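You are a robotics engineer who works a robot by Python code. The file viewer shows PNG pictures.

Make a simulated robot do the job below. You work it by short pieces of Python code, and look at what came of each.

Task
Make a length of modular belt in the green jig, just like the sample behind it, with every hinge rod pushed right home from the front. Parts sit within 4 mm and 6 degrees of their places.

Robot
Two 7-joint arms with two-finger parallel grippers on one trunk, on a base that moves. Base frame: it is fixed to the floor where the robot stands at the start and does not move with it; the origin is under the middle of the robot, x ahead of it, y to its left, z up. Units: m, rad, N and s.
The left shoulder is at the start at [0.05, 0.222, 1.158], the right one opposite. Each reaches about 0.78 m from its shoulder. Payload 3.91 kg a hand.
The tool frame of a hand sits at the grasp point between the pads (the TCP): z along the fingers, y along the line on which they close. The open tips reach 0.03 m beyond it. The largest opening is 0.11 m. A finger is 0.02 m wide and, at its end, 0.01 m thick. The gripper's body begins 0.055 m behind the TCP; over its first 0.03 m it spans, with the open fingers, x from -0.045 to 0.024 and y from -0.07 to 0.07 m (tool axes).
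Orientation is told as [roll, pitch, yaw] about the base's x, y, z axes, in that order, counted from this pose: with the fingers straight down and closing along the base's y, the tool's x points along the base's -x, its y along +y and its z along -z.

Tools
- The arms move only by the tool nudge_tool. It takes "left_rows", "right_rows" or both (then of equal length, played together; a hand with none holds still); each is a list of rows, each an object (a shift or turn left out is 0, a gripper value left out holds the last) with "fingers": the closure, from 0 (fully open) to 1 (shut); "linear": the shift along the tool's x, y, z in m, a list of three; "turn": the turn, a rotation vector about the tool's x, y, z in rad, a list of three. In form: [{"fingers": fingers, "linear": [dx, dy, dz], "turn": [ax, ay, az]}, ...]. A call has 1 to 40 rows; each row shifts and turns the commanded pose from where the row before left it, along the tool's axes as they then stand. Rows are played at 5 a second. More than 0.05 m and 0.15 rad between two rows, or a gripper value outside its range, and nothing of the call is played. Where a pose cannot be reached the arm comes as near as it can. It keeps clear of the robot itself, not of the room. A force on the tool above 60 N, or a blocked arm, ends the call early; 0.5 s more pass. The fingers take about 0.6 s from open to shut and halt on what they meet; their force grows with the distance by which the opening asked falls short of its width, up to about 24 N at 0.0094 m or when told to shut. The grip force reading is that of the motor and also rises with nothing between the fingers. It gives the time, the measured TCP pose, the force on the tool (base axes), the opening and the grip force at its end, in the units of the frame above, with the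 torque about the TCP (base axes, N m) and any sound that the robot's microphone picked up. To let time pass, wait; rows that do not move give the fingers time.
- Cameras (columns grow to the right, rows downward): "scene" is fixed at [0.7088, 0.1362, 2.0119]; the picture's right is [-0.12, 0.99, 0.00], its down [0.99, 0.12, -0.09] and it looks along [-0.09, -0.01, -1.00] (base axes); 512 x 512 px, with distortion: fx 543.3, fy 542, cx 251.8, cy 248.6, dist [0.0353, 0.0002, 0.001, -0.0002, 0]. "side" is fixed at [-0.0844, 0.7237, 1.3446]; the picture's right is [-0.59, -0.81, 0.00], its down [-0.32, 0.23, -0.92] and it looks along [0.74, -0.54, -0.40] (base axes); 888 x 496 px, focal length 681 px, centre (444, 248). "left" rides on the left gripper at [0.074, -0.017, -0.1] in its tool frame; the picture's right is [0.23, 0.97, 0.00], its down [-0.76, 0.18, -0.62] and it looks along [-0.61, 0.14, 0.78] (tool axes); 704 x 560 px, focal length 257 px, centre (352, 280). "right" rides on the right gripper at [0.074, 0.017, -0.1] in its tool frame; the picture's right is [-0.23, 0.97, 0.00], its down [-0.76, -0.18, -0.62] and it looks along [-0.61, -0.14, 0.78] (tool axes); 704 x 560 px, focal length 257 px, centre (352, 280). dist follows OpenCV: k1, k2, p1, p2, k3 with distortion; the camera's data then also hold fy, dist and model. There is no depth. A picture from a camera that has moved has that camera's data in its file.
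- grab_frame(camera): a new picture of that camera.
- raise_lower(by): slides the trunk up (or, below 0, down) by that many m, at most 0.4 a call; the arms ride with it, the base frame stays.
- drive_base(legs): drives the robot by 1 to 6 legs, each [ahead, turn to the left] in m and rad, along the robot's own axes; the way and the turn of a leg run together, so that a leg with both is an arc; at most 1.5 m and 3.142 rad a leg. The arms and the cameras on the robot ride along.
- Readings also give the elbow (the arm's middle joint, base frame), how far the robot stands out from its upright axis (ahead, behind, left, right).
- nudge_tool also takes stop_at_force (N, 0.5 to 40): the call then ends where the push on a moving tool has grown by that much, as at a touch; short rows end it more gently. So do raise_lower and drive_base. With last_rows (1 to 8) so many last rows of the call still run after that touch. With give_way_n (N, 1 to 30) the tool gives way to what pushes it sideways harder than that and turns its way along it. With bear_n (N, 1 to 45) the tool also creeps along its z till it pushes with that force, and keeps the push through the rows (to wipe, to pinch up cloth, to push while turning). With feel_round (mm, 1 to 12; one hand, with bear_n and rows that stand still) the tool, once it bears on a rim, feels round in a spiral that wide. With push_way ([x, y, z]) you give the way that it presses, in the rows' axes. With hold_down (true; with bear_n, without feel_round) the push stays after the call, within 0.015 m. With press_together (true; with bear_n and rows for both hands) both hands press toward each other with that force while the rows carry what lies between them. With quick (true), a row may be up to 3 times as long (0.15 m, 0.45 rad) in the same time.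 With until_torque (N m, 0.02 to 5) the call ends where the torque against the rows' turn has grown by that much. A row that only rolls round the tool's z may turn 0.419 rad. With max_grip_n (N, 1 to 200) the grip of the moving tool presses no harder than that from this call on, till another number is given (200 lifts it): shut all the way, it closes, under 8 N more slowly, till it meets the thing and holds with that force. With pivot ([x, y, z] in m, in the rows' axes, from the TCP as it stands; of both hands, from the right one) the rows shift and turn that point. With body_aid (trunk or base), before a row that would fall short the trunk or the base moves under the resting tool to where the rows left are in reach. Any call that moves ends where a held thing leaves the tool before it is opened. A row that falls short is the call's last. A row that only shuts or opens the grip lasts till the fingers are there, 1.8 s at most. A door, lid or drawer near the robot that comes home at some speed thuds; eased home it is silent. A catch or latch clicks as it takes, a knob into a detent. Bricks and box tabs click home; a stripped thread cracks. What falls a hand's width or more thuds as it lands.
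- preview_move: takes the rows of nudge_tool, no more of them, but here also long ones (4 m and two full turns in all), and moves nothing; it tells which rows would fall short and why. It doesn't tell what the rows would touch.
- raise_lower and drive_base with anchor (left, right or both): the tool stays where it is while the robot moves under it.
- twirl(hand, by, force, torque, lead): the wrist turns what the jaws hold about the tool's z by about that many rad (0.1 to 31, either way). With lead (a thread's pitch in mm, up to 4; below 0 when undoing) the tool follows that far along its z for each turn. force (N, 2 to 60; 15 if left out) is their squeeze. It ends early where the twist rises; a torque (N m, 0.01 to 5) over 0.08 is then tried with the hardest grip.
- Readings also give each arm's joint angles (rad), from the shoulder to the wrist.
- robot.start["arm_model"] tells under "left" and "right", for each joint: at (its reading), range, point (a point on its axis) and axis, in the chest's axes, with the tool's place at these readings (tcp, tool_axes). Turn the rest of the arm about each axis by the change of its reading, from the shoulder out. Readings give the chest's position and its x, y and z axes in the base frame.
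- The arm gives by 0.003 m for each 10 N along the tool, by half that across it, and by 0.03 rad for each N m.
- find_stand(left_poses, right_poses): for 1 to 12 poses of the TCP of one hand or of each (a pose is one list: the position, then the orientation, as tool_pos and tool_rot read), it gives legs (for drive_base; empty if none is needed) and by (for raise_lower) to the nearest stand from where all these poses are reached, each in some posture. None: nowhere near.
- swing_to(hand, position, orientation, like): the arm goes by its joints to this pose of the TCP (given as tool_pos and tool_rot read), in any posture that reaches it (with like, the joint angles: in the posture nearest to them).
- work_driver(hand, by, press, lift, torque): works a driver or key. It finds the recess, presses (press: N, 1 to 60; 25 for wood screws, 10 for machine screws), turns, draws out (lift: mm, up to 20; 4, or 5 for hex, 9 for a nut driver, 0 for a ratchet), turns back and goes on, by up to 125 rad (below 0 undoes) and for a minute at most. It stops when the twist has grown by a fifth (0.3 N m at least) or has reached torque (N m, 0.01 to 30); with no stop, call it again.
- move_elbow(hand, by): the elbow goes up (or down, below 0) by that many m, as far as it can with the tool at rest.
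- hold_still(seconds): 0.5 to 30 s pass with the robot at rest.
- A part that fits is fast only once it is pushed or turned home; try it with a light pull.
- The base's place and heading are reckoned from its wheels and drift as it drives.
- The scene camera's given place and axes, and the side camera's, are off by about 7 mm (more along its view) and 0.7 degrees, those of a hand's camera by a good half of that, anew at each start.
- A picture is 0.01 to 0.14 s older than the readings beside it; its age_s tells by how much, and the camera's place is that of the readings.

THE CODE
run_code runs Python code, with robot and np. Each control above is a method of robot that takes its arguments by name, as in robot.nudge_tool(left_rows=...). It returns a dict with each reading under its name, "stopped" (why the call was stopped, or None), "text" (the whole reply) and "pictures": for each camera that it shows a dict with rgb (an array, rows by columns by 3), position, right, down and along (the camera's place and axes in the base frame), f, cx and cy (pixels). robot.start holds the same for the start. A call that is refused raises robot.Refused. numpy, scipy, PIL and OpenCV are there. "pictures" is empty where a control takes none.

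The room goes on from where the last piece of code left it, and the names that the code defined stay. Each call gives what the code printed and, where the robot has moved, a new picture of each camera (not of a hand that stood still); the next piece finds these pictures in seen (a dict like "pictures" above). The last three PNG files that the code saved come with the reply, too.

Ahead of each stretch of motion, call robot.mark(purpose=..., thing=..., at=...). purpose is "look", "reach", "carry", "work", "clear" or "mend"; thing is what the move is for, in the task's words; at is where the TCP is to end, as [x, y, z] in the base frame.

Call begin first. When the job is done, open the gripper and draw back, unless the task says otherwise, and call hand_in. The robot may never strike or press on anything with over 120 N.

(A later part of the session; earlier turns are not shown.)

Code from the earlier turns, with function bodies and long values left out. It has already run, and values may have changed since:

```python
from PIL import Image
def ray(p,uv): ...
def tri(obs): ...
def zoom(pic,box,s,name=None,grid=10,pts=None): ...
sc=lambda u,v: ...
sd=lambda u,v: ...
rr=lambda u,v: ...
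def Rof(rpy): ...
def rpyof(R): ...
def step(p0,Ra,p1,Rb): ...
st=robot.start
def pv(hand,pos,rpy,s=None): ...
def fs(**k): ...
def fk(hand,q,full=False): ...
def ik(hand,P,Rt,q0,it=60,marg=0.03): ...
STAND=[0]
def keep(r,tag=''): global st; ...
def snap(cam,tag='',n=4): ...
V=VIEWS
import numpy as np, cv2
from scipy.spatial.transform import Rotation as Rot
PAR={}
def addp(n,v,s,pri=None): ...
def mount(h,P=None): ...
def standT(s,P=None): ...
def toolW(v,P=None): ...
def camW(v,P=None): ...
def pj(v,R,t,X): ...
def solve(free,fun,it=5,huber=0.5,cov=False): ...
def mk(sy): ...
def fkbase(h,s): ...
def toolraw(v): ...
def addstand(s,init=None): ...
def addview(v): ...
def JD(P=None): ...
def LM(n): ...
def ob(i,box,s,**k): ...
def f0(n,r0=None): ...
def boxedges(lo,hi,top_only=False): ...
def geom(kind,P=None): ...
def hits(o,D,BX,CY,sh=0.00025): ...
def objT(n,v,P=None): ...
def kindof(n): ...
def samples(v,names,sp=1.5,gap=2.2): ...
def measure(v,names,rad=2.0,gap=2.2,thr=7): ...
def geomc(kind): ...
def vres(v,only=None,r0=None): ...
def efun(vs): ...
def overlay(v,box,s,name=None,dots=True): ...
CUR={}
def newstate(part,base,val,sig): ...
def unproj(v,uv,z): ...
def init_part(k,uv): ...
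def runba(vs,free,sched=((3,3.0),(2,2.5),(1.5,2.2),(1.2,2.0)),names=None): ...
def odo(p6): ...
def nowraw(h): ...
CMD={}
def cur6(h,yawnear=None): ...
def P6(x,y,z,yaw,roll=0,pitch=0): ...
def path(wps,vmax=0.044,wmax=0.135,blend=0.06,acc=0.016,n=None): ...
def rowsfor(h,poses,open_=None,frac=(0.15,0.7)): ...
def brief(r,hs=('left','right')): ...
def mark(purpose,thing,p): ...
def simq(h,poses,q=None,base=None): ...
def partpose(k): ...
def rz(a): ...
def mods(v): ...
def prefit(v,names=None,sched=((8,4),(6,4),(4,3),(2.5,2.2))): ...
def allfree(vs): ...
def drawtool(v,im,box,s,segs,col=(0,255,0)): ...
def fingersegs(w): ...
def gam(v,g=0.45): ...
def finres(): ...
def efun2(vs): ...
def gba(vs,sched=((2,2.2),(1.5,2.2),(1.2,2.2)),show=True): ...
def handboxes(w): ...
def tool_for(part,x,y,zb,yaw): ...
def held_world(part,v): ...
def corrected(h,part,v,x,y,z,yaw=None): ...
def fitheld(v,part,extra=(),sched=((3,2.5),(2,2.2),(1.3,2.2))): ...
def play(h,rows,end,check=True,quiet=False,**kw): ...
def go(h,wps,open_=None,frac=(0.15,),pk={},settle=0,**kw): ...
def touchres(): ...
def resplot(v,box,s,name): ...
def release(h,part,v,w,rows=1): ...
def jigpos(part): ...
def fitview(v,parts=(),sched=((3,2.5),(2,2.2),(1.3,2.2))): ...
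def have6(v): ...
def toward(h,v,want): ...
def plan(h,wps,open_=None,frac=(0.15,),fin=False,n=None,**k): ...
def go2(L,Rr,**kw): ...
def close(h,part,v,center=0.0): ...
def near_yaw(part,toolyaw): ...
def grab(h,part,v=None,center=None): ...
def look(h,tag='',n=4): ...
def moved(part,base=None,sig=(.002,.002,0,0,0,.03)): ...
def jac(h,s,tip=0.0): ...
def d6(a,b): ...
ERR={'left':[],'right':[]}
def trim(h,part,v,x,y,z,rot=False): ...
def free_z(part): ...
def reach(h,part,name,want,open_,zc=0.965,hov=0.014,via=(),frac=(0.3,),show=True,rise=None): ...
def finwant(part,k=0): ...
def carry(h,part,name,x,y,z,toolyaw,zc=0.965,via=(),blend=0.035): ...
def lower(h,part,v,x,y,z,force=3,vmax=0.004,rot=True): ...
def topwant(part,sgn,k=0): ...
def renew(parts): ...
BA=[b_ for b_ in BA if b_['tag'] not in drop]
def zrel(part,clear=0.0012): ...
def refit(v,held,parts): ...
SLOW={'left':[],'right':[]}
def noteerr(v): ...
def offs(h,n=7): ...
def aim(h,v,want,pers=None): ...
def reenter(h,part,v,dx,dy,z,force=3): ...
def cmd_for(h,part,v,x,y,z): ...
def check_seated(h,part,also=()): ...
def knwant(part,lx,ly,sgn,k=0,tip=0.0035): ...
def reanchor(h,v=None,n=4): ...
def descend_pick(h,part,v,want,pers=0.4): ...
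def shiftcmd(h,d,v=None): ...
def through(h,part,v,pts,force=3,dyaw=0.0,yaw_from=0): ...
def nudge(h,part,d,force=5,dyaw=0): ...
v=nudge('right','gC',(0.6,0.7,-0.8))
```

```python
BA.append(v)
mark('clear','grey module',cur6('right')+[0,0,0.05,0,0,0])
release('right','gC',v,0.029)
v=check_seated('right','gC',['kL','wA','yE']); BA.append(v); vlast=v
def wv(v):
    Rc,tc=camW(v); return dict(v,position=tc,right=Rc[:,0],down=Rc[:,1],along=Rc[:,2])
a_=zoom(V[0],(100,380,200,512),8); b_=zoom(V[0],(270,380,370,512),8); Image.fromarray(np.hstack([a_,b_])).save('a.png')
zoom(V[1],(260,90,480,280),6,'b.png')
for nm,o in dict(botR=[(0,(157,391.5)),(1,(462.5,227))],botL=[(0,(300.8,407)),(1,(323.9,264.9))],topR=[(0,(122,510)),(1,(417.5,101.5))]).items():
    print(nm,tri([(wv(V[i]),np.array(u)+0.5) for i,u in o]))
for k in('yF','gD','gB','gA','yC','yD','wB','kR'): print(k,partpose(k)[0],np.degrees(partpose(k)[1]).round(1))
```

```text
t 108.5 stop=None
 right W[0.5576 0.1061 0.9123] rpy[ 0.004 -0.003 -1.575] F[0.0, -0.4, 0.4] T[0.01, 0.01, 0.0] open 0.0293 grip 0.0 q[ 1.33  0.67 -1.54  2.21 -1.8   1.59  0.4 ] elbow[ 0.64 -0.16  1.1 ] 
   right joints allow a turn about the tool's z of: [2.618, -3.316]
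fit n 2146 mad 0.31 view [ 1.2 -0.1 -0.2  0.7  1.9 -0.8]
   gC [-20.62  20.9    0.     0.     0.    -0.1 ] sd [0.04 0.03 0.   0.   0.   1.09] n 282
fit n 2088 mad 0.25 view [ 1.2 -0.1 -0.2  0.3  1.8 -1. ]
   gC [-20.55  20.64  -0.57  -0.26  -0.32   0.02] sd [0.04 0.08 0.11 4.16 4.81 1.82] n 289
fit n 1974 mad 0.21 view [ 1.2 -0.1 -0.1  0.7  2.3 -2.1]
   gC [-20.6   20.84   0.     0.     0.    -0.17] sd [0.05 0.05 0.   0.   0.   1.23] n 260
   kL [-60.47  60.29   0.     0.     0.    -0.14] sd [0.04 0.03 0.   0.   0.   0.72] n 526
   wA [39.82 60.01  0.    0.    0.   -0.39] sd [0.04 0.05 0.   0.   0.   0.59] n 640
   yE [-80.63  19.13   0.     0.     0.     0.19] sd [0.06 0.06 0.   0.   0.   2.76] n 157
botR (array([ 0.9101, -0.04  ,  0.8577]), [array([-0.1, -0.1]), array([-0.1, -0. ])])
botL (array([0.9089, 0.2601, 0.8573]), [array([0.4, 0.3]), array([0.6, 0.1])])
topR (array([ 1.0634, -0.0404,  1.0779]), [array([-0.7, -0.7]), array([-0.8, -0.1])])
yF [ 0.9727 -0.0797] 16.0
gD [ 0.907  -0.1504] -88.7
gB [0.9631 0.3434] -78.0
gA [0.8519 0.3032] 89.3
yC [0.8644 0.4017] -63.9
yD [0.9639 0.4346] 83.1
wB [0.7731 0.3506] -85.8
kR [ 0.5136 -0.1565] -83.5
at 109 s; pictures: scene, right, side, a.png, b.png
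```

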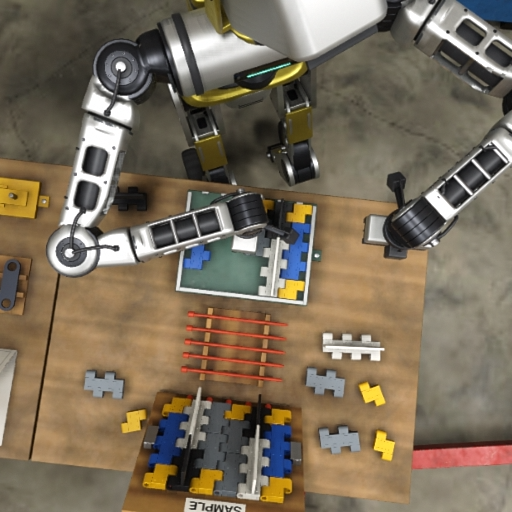

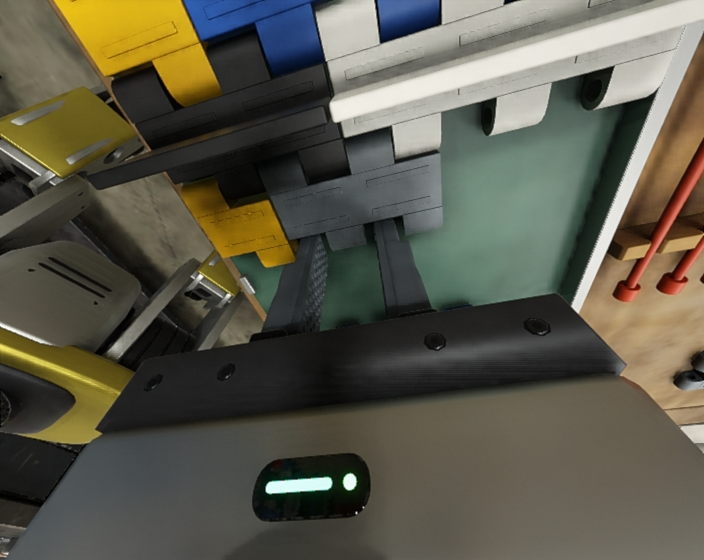

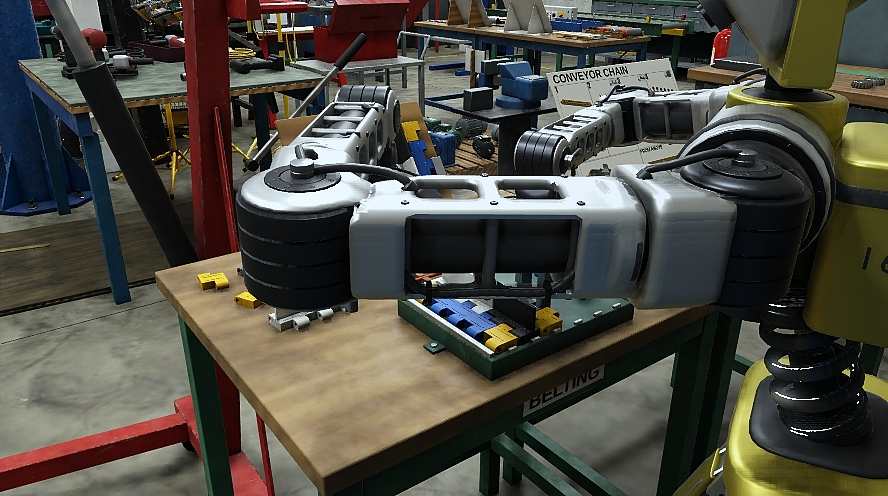

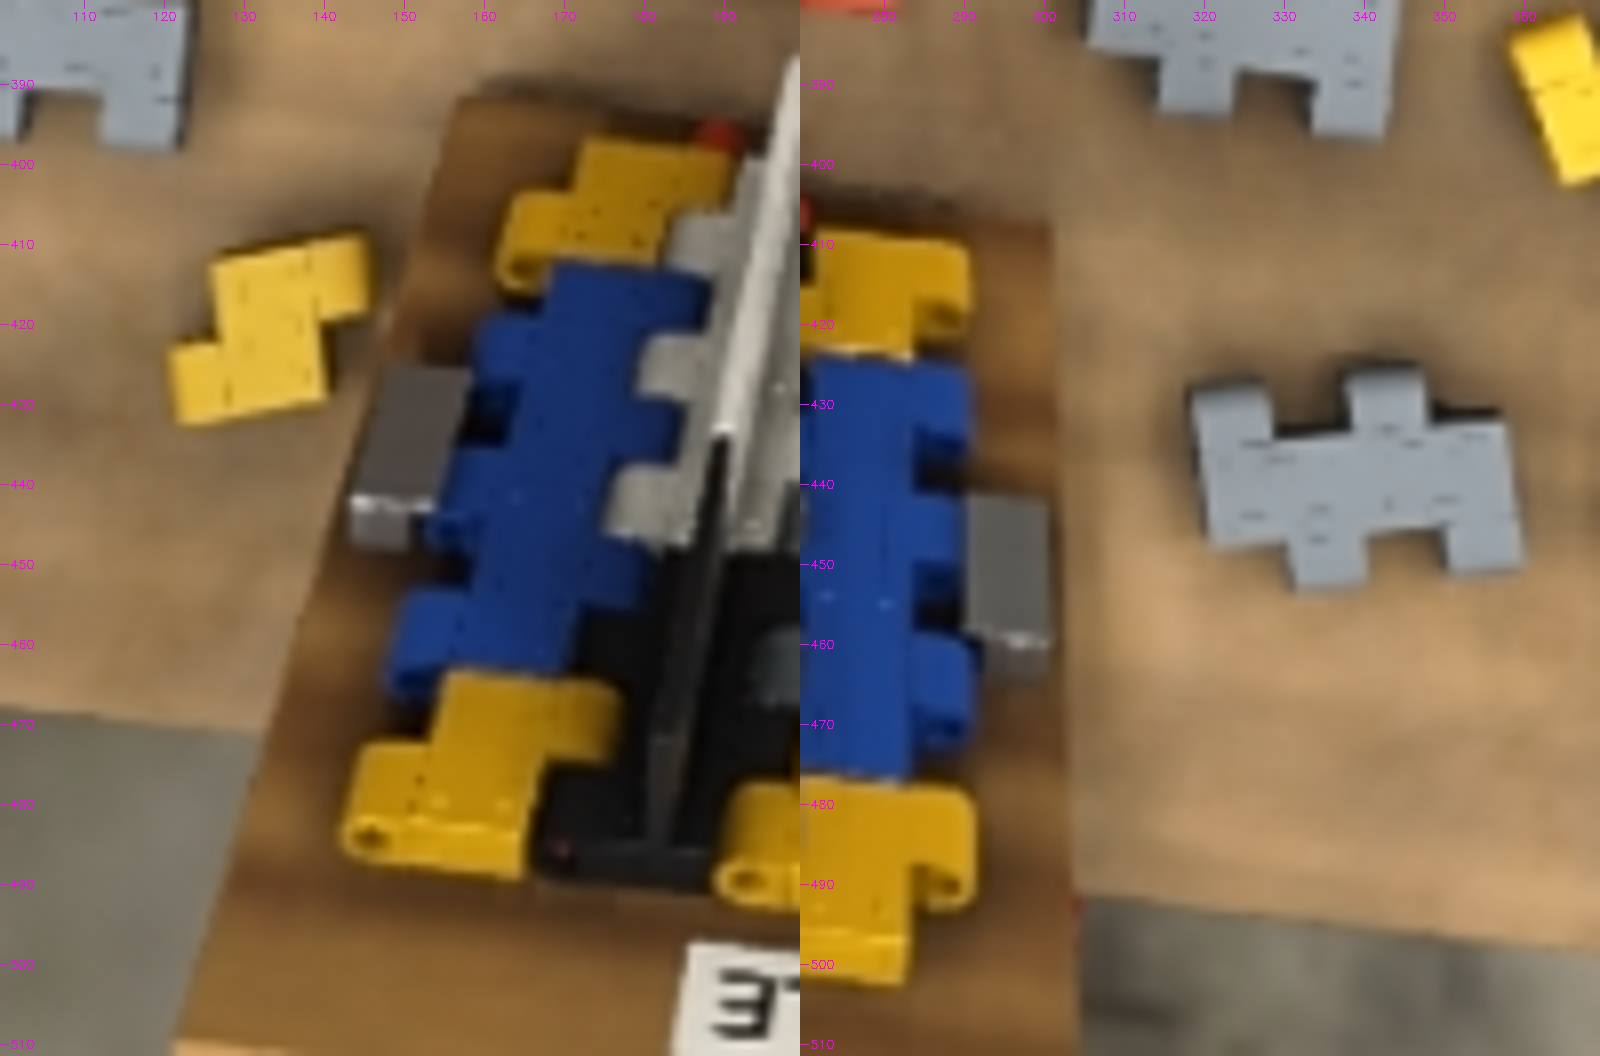

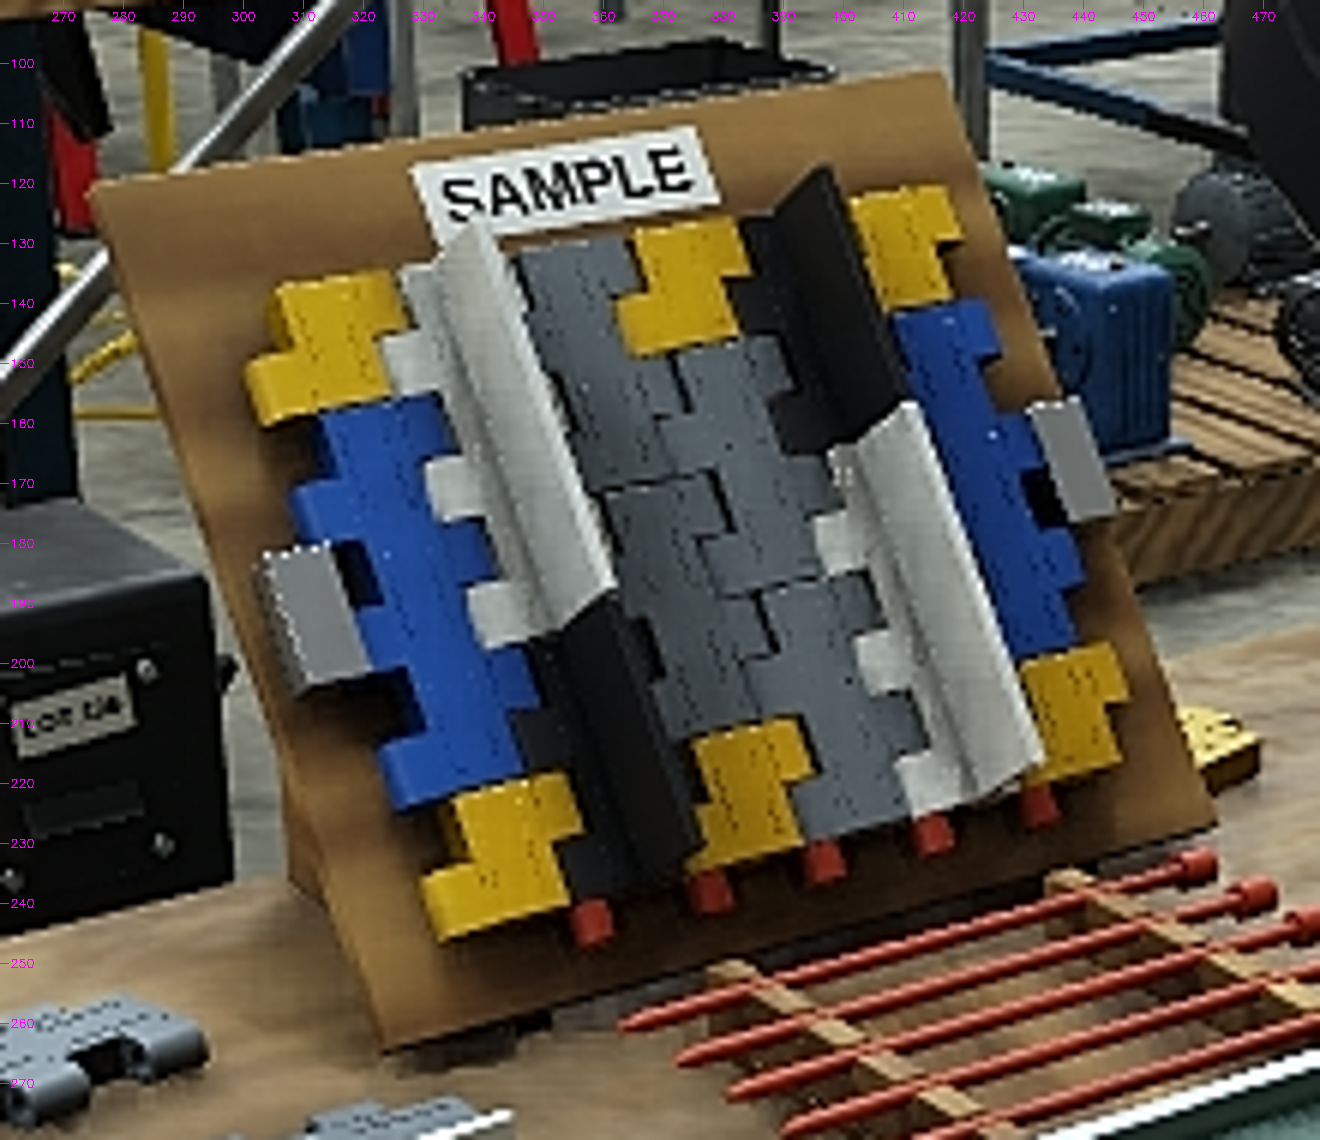

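```python
want=knwant('gD',-0.010,-0.0247,-1,k=1); want[5]=(want[5]+np.pi)%(2*np.pi)-np.pi; print(want)
hd=np.radians(24.5); D=0.08; pre=want.copy(); pre[:2]-=D*np.array([np.cos(hd),np.sin(hd)]); pre[2]=0.965
mark('reach','grey module',want)
c0=cur6('right'); r=go('right',[c0+[0,0,0.055,0,0,0],pre],pk=dict(blend=0.03))
def drive(legs):
    s0=dict(st); r=keep(robot.drive_base(legs=legs)); old=STAND[0]; STAND[0]=old+1
    addstand(old+1,PAR['stand%d'%old].copy())
    C0=np.array(s0['chest axes']).T; C1=np.array(r['chest axes']).T; a=np.arctan2(C1[1,0],C1[0,0])-np.arctan2(C0[1,0],C0[0,0]); Rd=Rot.from_euler('z',a).as_matrix()
    c0=np.array(s0['chest position']); c1=np.array(r['chest position']); c1[2]=c0[2]
    for h in CMD:
        if CMD[h]: CMD[h]=(c1+Rd@(CMD[h][0]-c0),Rd@CMD[h][1])
    brief(r); print(r['robot x, y, heading'],r['chest position'],[(1000*(nowraw(h)[0]-CMD[h][0])).round(1) for h in CMD if CMD[h]]); return r
r=drive([[D,0.0]])
vr=look('right','hover gD'); vl=look('left','aside')
def register(vs,sched=((12,5),(8,4),(5,3),(3,2.5),(2,2.2),(1.3,2.2))):
    n='stand%d'%STAND[0]
    for rad,gap in sched:
        for v in vs: measure(v,mods(v),rad,gap)
        r,SD=solve([n]+['view%d'%v['i'] for v in vs],efun(vs),it=1,huber=0.25*rad)
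    print('register n',len(r),'mad %.2f'%np.median(abs(r)),(PAR[n]*1000).round(1),(SD[n]*1000).round(1),[(PAR['view%d'%v['i']]*1000).round(1) for v in vs])
register([vr,vl]); overlay(vr,(0,0,704,400),1.6,'a.png'); overlay(vl,(0,0,704,400),1.6,'b.png')
```

```text
[ 0.932  -0.1599  0.8823  0.      0.      0.0231]
t 111.9 stop=None
 right W[ 0.8583 -0.1957  0.9633] rpy[0.006 0.004 0.021] F[0.1, -0.6, -0.4] T[0.03, 0.03, 0.01] open 0.0293 grip 0.0 q[ 1.44  1.19 -1.41  1.22 -1.63  1.6  -2.71] elbow[ 0.59 -0.3   1.15] 
   right joints allow a turn about the tool's z of: [5.585, -0.175]
   err [-0.8 -2.6 -1.7]
t 114.9 stop=stopped in leg 1: the robot was blocked (trunk on something outside, right, 0.85 m up); the commanded pose is now the measured one
 left W[0.6189 0.3973 0.9991] rpy[ 0.004  0.001 -0.004] F[-0.7, -0.5, -0.1] T[-0.01, 0.02, 0.02] open 0.0514 grip 0.0 q[ 1.6   0.67 -1.51  1.84  1.61 -1.64  0.74] elbow[0.38 0.58 1.17]
 right W[ 0.9191 -0.167   0.9624] rpy[ 0.003 -0.     0.019] F[0.3, 0.4, 0.6] T[0.01, -0.03, -0.01] open 0.0293 grip 0.0 q[ 1.44  1.19 -1.41  1.22 -1.63  1.59 -2.71] elbow[ 0.65 -0.27  1.15] 
   the trunk leant on something, up to 38 N stops so far: 1 stopped in leg 1: the robot was blocked (trunk on something outside, right, 0.85 m up); the commanded pose is now the measured one
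[0.2768, 0.0991, 0.433] [0.2813, 0.1001, 1.1622] [array([-3.4, -0.7, -2.7]), array([-4.2,  0.7, -0.9])]
register n 1764 mad 0.29 [ 10.4  -5.5  -0.1   0.4   0.6 -11.1] [0.4 0.4 0.2 0.4 0.5 0.7] [array([ 0.6, -0.7, -0.6, -0.4, -0.1, -1.3]), array([-0.6,  0.7,  0.8, -1.7,  3.7,  0.8])]
at 115 s; pictures: scene, right, left, side, a.png, b.png
```

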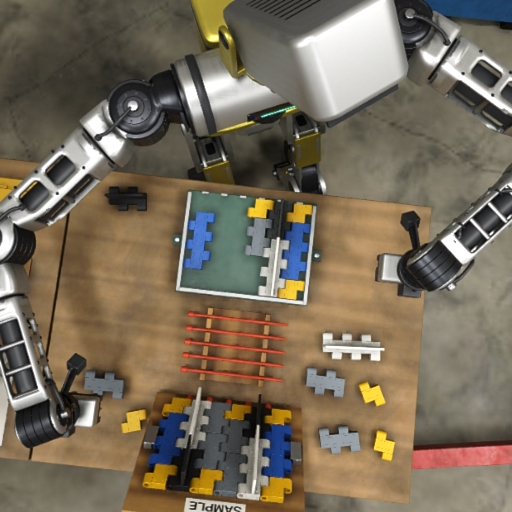

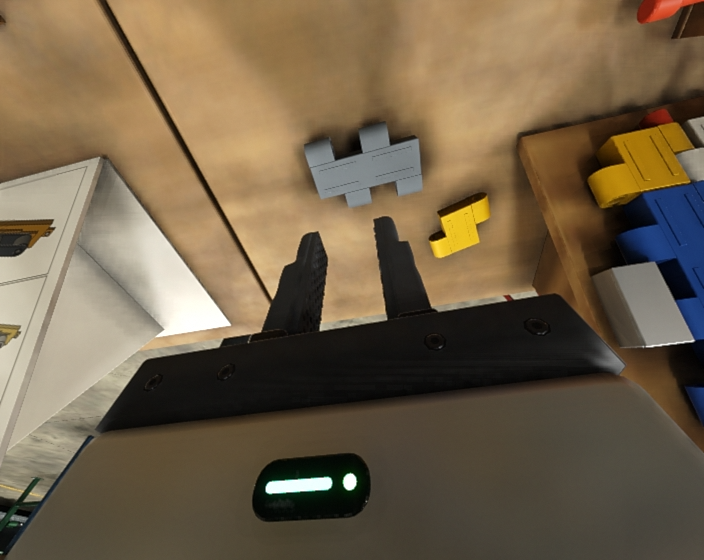

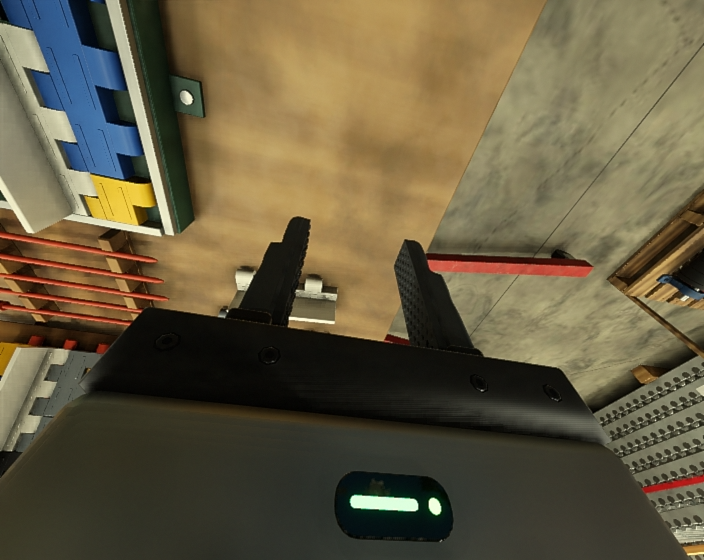

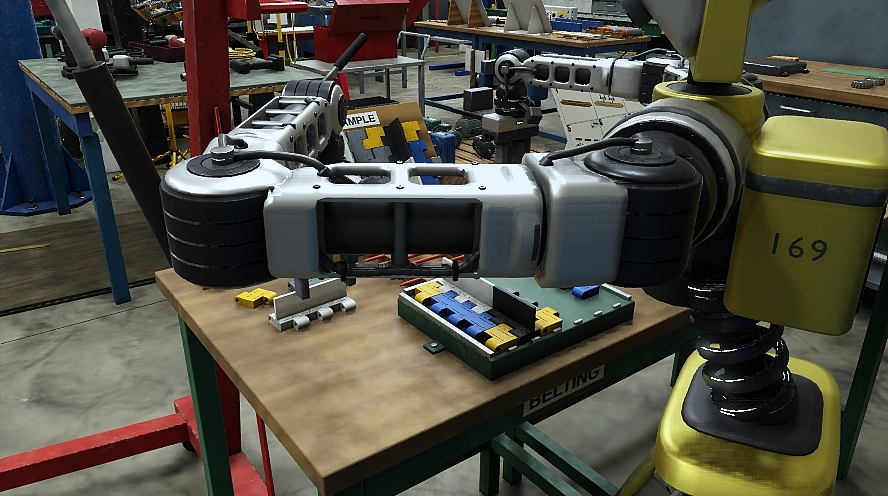

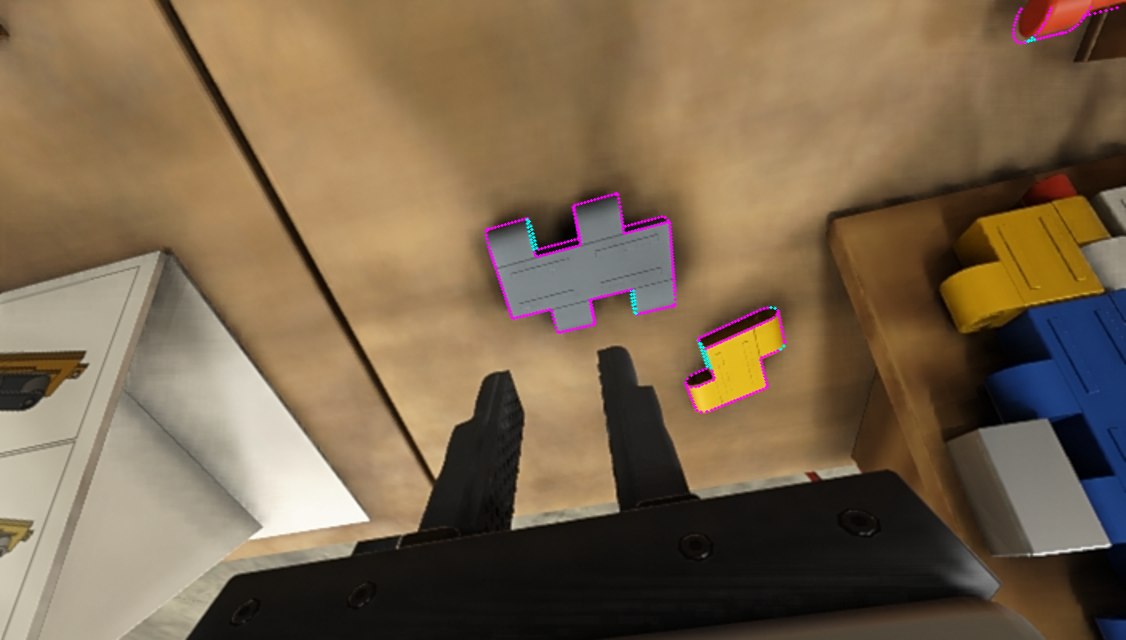

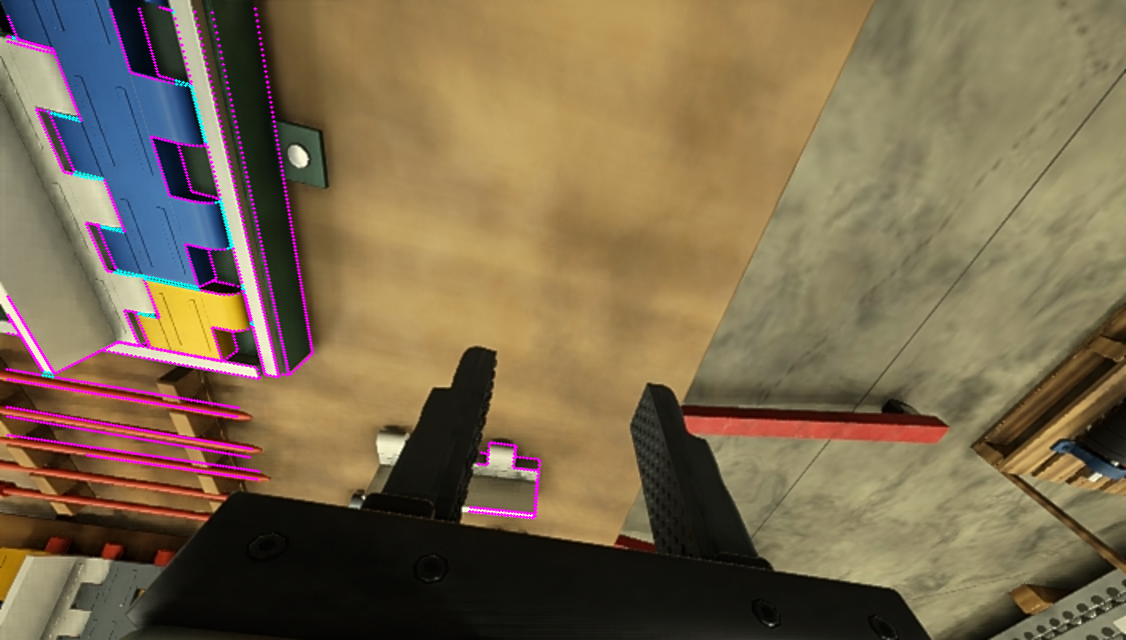

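```python
def resetcmd(h,v):
    Rt,pt=toolW(v); Rs,ts=standT(STAND[0]); CMD[h]=(Rs.T@(pt-ts),Rs.T@Rt); v['cmd']=cur6(h); SLOW[h]=[(0,np.zeros(6))]*2; ERR[h]=[]
BA+=[vr,vl]
free=['stand%d'%STAND[0],'view%d'%vr['i'],'view%d'%vl['i'],CUR['gD'],CUR['yF'],CUR['wB']]; vs=[vr,vl,V[0],V[1],V[7]]
for rad in(2,1.5,1.2):
    for x in vs: measure(x,mods(x),rad,2.2)
    r_,SD=solve(free,efun(vs),it=1,huber=0.25*rad)
print(np.median(abs(r_)),[(n,(PAR[n]*1000).round(1)) for n in free])
resetcmd('right',vr); resetcmd('left',vl)
want=knwant('gD',-0.010,-0.0247,-1,k=1); want[5]=(want[5]+np.pi)%(2*np.pi)-np.pi
hv=want.copy(); hv[2]+=0.021
r=go('right',[hv],pk=dict(fin=True,acc=0.01))
v=look('right','hover gD'); prefit(v,sched=((5,3),(3,2.5))); fitview(v,[]); print('  e',(noteerr(v)*1000).round(1)); overlay(v,(0,0,704,400),1.6,'a.png')
```

```text
0.1813070895053667 [('stand2', array([10.2, -5.7, -0. ,  0.5,  0.4, -9.8])), ('view71', array([ 0.2, -0.7, -0.6, -0.4,  0. , -0.2])), ('view72', array([-0.2,  0.7,  0.9, -1.1,  3. ,  0.5])), ('o_gD_0', array([  906.8,  -150.3,     0. ,     0. ,     0. , -1537.6])), ('o_yF_0', array([972.3, -79.4,   0. ,   0. ,   0. , 272.2])), ('o_wB_0', array([  773.2,   350.8,     0. ,     0. ,     0. , -1499.8]))]
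t 116.8 stop=None
 right W[ 0.9308 -0.1593  0.903 ] rpy[0.002 0.003 0.03 ] F[-0.8, -0.1, 0.5] T[-0.01, -0.02, 0.0] open 0.0293 grip 0.1 q[ 1.33  1.13 -1.43  1.13 -1.63  1.46 -2.74] elbow[ 0.65 -0.26  1.13] 
   right joints allow a turn about the tool's z of: [5.76, -0.175] stops so far: 1
   err [-1.   0.2 -0.3]
fit n 623 mad 0.15 view [-2.1 -2.   0.6  0.1 -0.5 -0.9]
  e [-2.6 -1.9  0.4  2.1  3.1 -4.3]
at 117 s; pictures: scene, right, side, a.png
```

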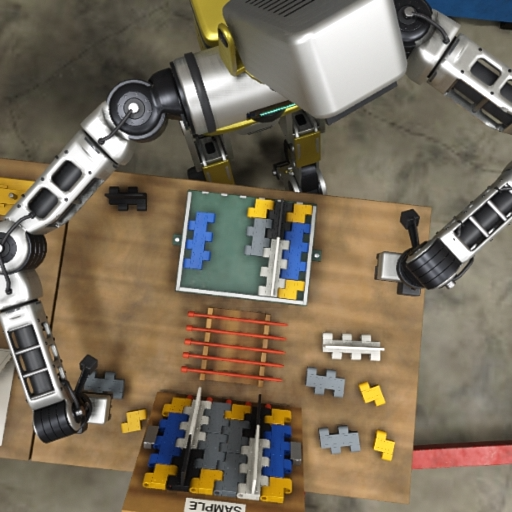

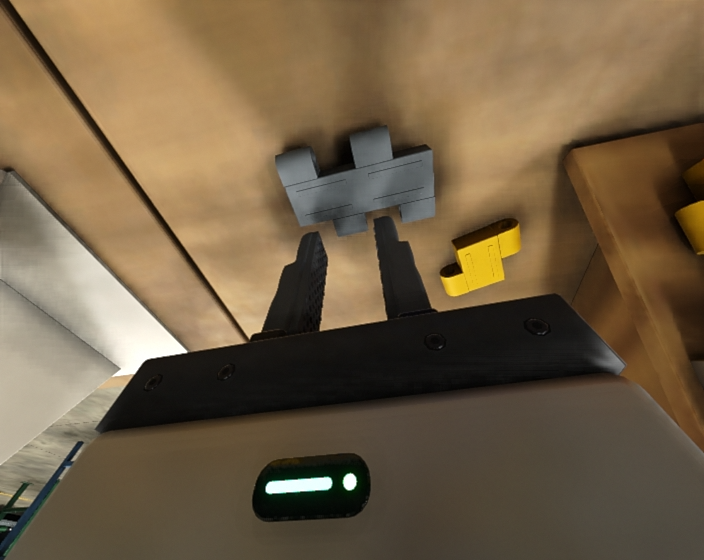

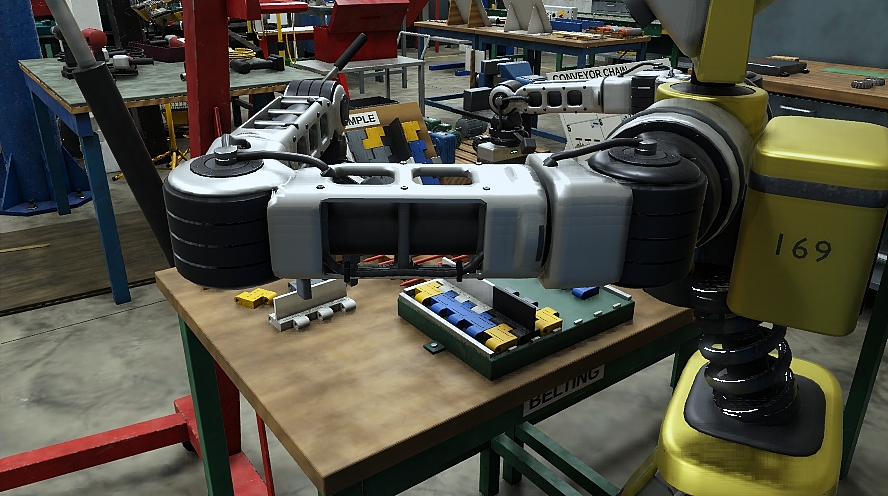

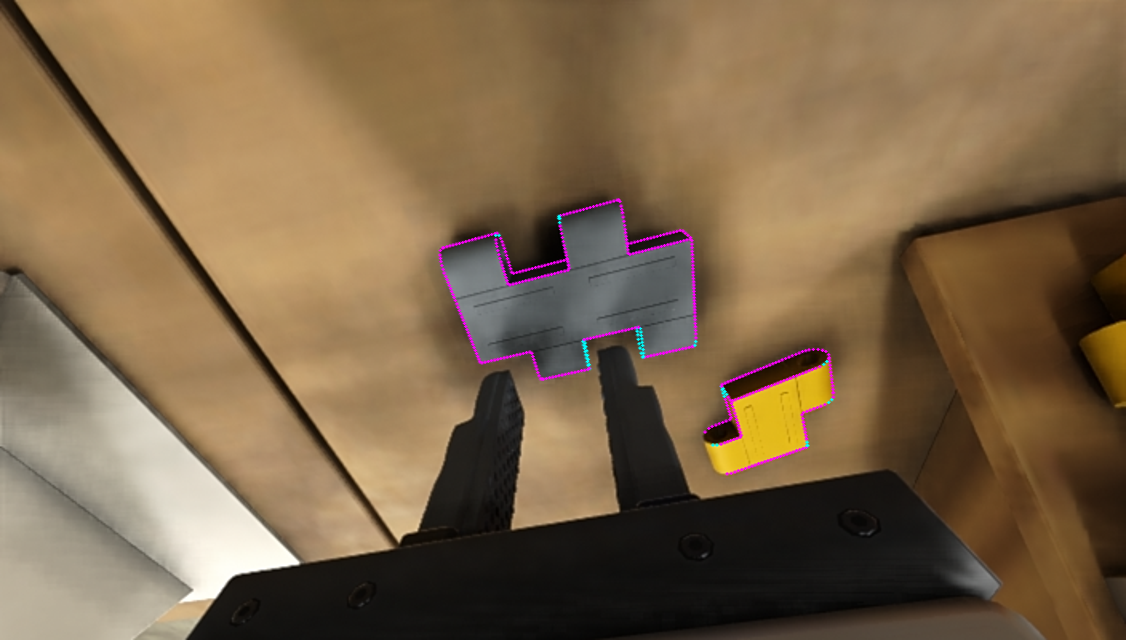

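```python
STAND[0]=3; addstand(3,PAR['stand2'].copy()); v['stand']=3; PAR['view%d'%v['i']][:]=0
vl=look('left','aside'); register([v,vl],sched=((5,3),(3,2.5),(2,2.2),(1.3,2.2))); BA+=[v,vl]
v['cmd']=cur6('right'); print((d6(v['cmd'],have6(v))*1000).round(1)); ERR['right']=[]; vl['cmd']=cur6('left'); print((d6(vl['cmd'],have6(vl))*1000).round(1))
def descend_pick(h,part,v,want,pers=0.5):
    t=aim(h,v,want,pers); t[3:5]=cur6(h)[3:5]+0.5*(t[3:5]-cur6(h)[3:5]); print('corr',((t-cur6(h))*1000).round(1))
    r=go(h,[t],pk=dict(vmax=0.006,acc=0.003),stop_at_force=5); assert not r['stopped']
    v=look(h,'at '+part); prefit(v,sched=((4,3),(2.5,2.2))); fitview(v,[part],sched=((2,2.2),(1.3,2.2))); d=have6(v)-want; d[5]=(d[5]+np.pi)%(2*np.pi)-np.pi; print('tool-want',(d*1000).round(1),'e',(noteerr(v)*1000).round(1)); return v
v=descend_pick('right','gD',v,want)
close('right','gD',v,center=0.010)
v=carry('right','gD','grey module',0.0597,0.0192,0.0175,-np.pi/2,zc=0.965,via=[P6(0.75,-0.05,0.965,-1.1)]); overlay(v,(0,0,620,340),2.4,'a.png')
```

```text
register n 1923 mad 0.25 [  7.5  -7.    0.3   0.5   0.7 -10. ] [0.4 0.4 0.2 0.4 0.4 0.7] [array([ 0.5, -0.6,  0.4,  0.1, -0.8, -0.9]), array([-0.5,  0.6,  0.7, -0.3,  2.8,  0.5])]
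[ 0.1 -0.5  0.2  2.1  2.9 -4.3]
[ 0.  -0.2 -0.1  0.8 -1.  -0. ]
corr [  2.7   1.6 -21.4  -1.1  -1.6   4.4]
t 118.4 stop=None
 right W[ 0.9316 -0.1583  0.8826] rpy[0.006 0.002 0.038] F[-0.2, -0.4, 0.3] T[0.02, -0.01, -0.04] open 0.0293 grip 0.0 q[ 1.29  1.1  -1.44  1.1  -1.63  1.41 -2.76] elbow[ 0.66 -0.25  1.12] 
   right joints allow a turn about the tool's z of: [5.76, -0.175] stops so far: 1
   err [-0.2  0.9  0.3]
fit n 663 mad 0.15 view [ 0.7 -1.6  0.7 -1.1 -0.3  0. ]
   gD [ 316.93 -260.37    0.      0.      0.    -88.13] sd [0.11 0.1  0.   0.   0.   1.27] n 462
tool-want [ 0.3 -0.2  0.6  3.9  1.7  5.3] e [ 0.3 -0.5  0.6  4.9  3.1  1. ]
t 119.0 stop=None
 right W[ 0.9315 -0.1586  0.8826] rpy[0.006 0.002 0.038] F[-0.2, 0.5, 0.0] T[0.01, -0.02, 0.0] open 0.0185 grip 23.6 q[ 1.29  1.1  -1.44  1.1  -1.63  1.41 -2.76] elbow[ 0.66 -0.25  1.12] 
   right joints allow a turn about the tool's z of: [5.76, -0.175] stops so far: 1
held [  -24.7    10.    -34.1     1.7    -3.9 -1570.8]
t 123.4 stop=None
 right W[0.638  0.1056 0.9306] rpy[-0.001 -0.    -1.568] F[-0.1, -0.3, -0.5] T[-0.02, -0.03, -0.01] open 0.0185 grip 23.8 q[ 1.32  0.8  -1.48  2.25 -1.76  1.61  0.3 ] elbow[ 0.7  -0.17  1.11] 
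   right joints allow a turn about the tool's z of: [2.793, -3.316] stops so far: 1
   err [-1.5  1.   0.4]
fit n 2437 mad 0.22 view [ 0.2 -0.9 -1.6  0.8 -0.6 -2.5] held [  -24.6    10.3   -34.1    -1.4    -1.6 -1577. ] 
  at [  58.6   18.8   16.5   -2.2   -1.3 3136. ]
  e [-1.1 -0.4 -0.7 -0.9  3.5  0.6]
at 123 s; pictures: scene, right, side, a.png
```

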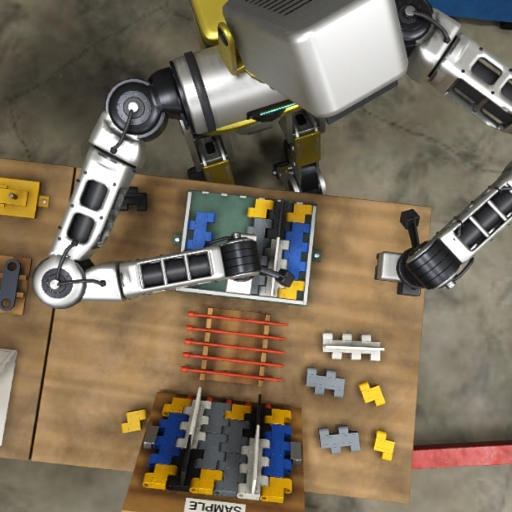

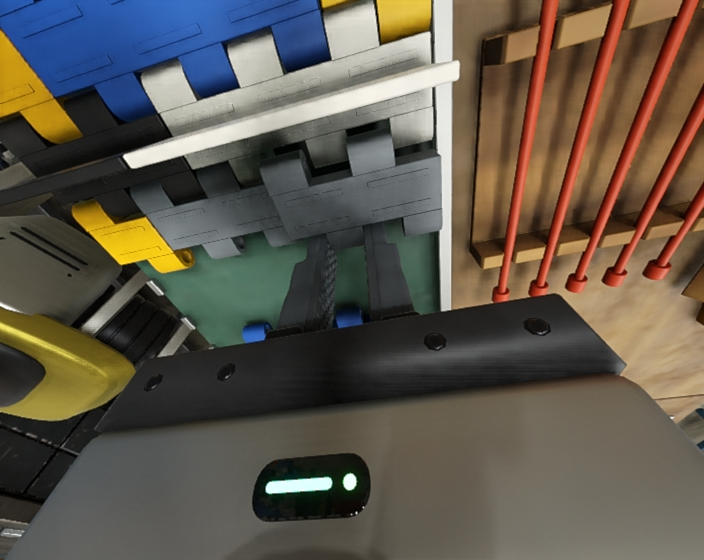

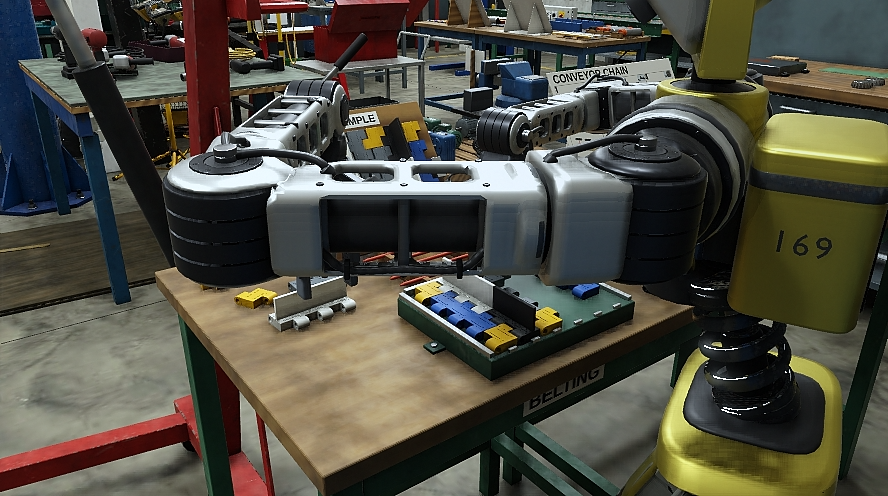

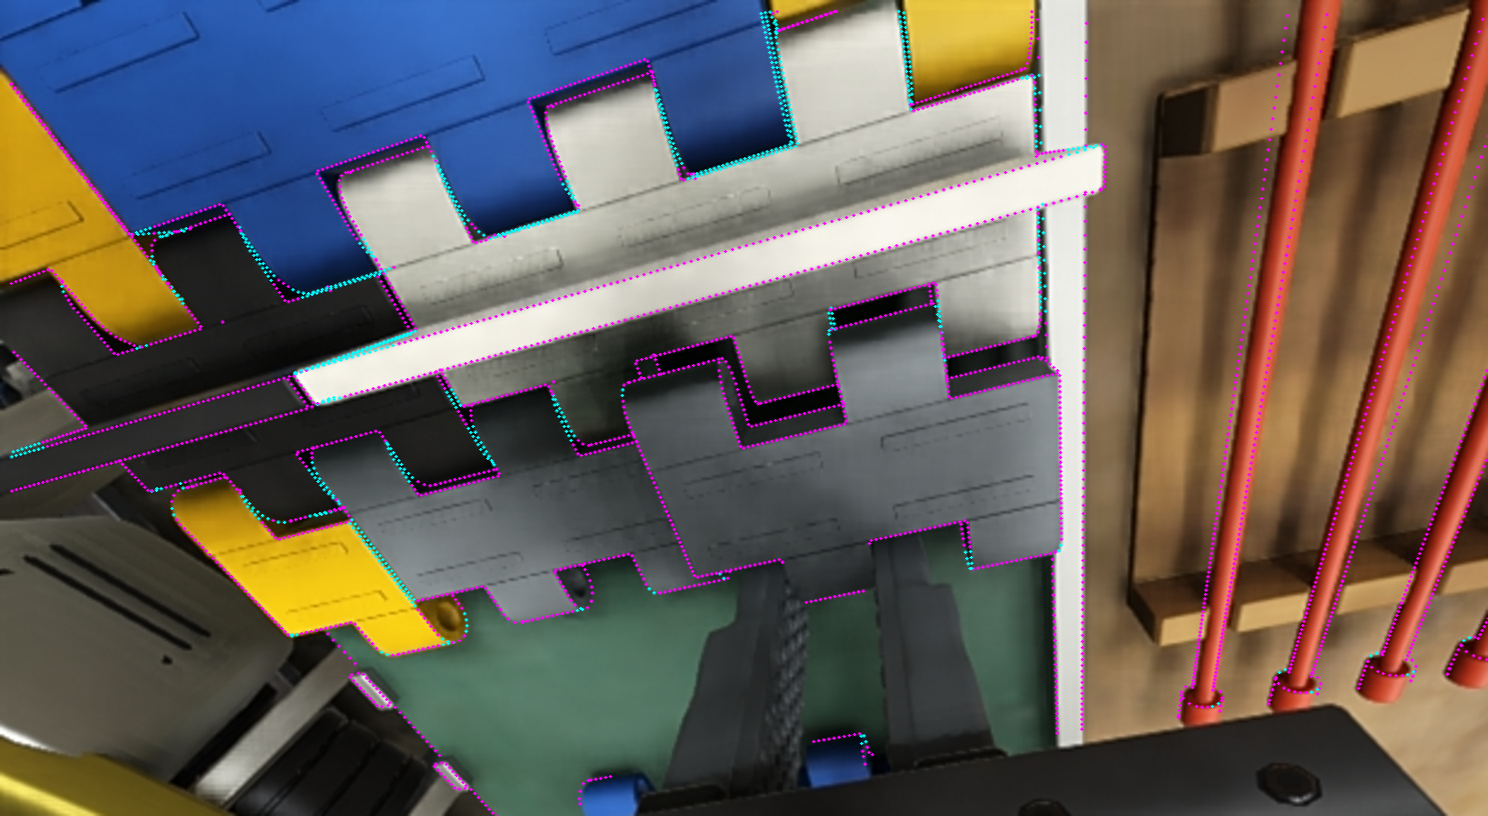

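```python
BA.append(v)
SLOW['right'].append((0,np.array([-0.0011,-0.0004,-0.0007,0,0,0])))
v=through('right','gD',v,[(59.8,18.9,15.2),(59.8,18.9,13.7),(59.8,18.9,12.2),(59.8,18.9,10),(59.8,18.9,7),(59.8,18.9,4),(59.8,19.2,1.5),(59.8,20.3,1.2),(59.8,21.0,1.0)],force=4,dyaw=0.004,yaw_from=4)
refit(v,'gD',['gC','wA'])
```

```text
first step [ 0.3 -0.1 -2. ]
t 125.4 stop=None
 right W[0.6394 0.1057 0.9133] rpy[-0.003 -0.    -1.568] F[-0.2, -0.1, -0.4] T[-0.05, 0.02, -0.01] open 0.0185 grip 23.8 q[ 1.29  0.79 -1.5   2.23 -1.81  1.59  0.28] elbow[ 0.7  -0.17  1.1 ] 
   right joints allow a turn about the tool's z of: [2.793, -3.316] stops so far: 1
   err [-0.5 -0.9 -0.7]
fit n 2153 mad 0.23 view [ 0.4 -0.9 -0.9  2.8 -2.7 -1.1] held [  -24.4    10.3   -34.3     2.9    -2.1 -1576.3] 
  at [  59.9   19.5   -0.     0.6   -1.6 3137.7]
  e [-0.2 -1.5 -0.9  0.6  3.4 -2.4]
fit n 2347 mad 0.20 view [ 0.3 -0.7 -1.   0.7 -2.7  0.1] held [  -24.4    10.3   -34.3     3.     -2.4 -1576.5] 
  at [  59.8   19.7   -0.1    2.8   -1.9 3138.7]
{'gC': [-20.79, 20.98, -0.11], 'wA': [39.41, 60.2, -0.21]}
at 125 s; pictures: scene, right, side
```

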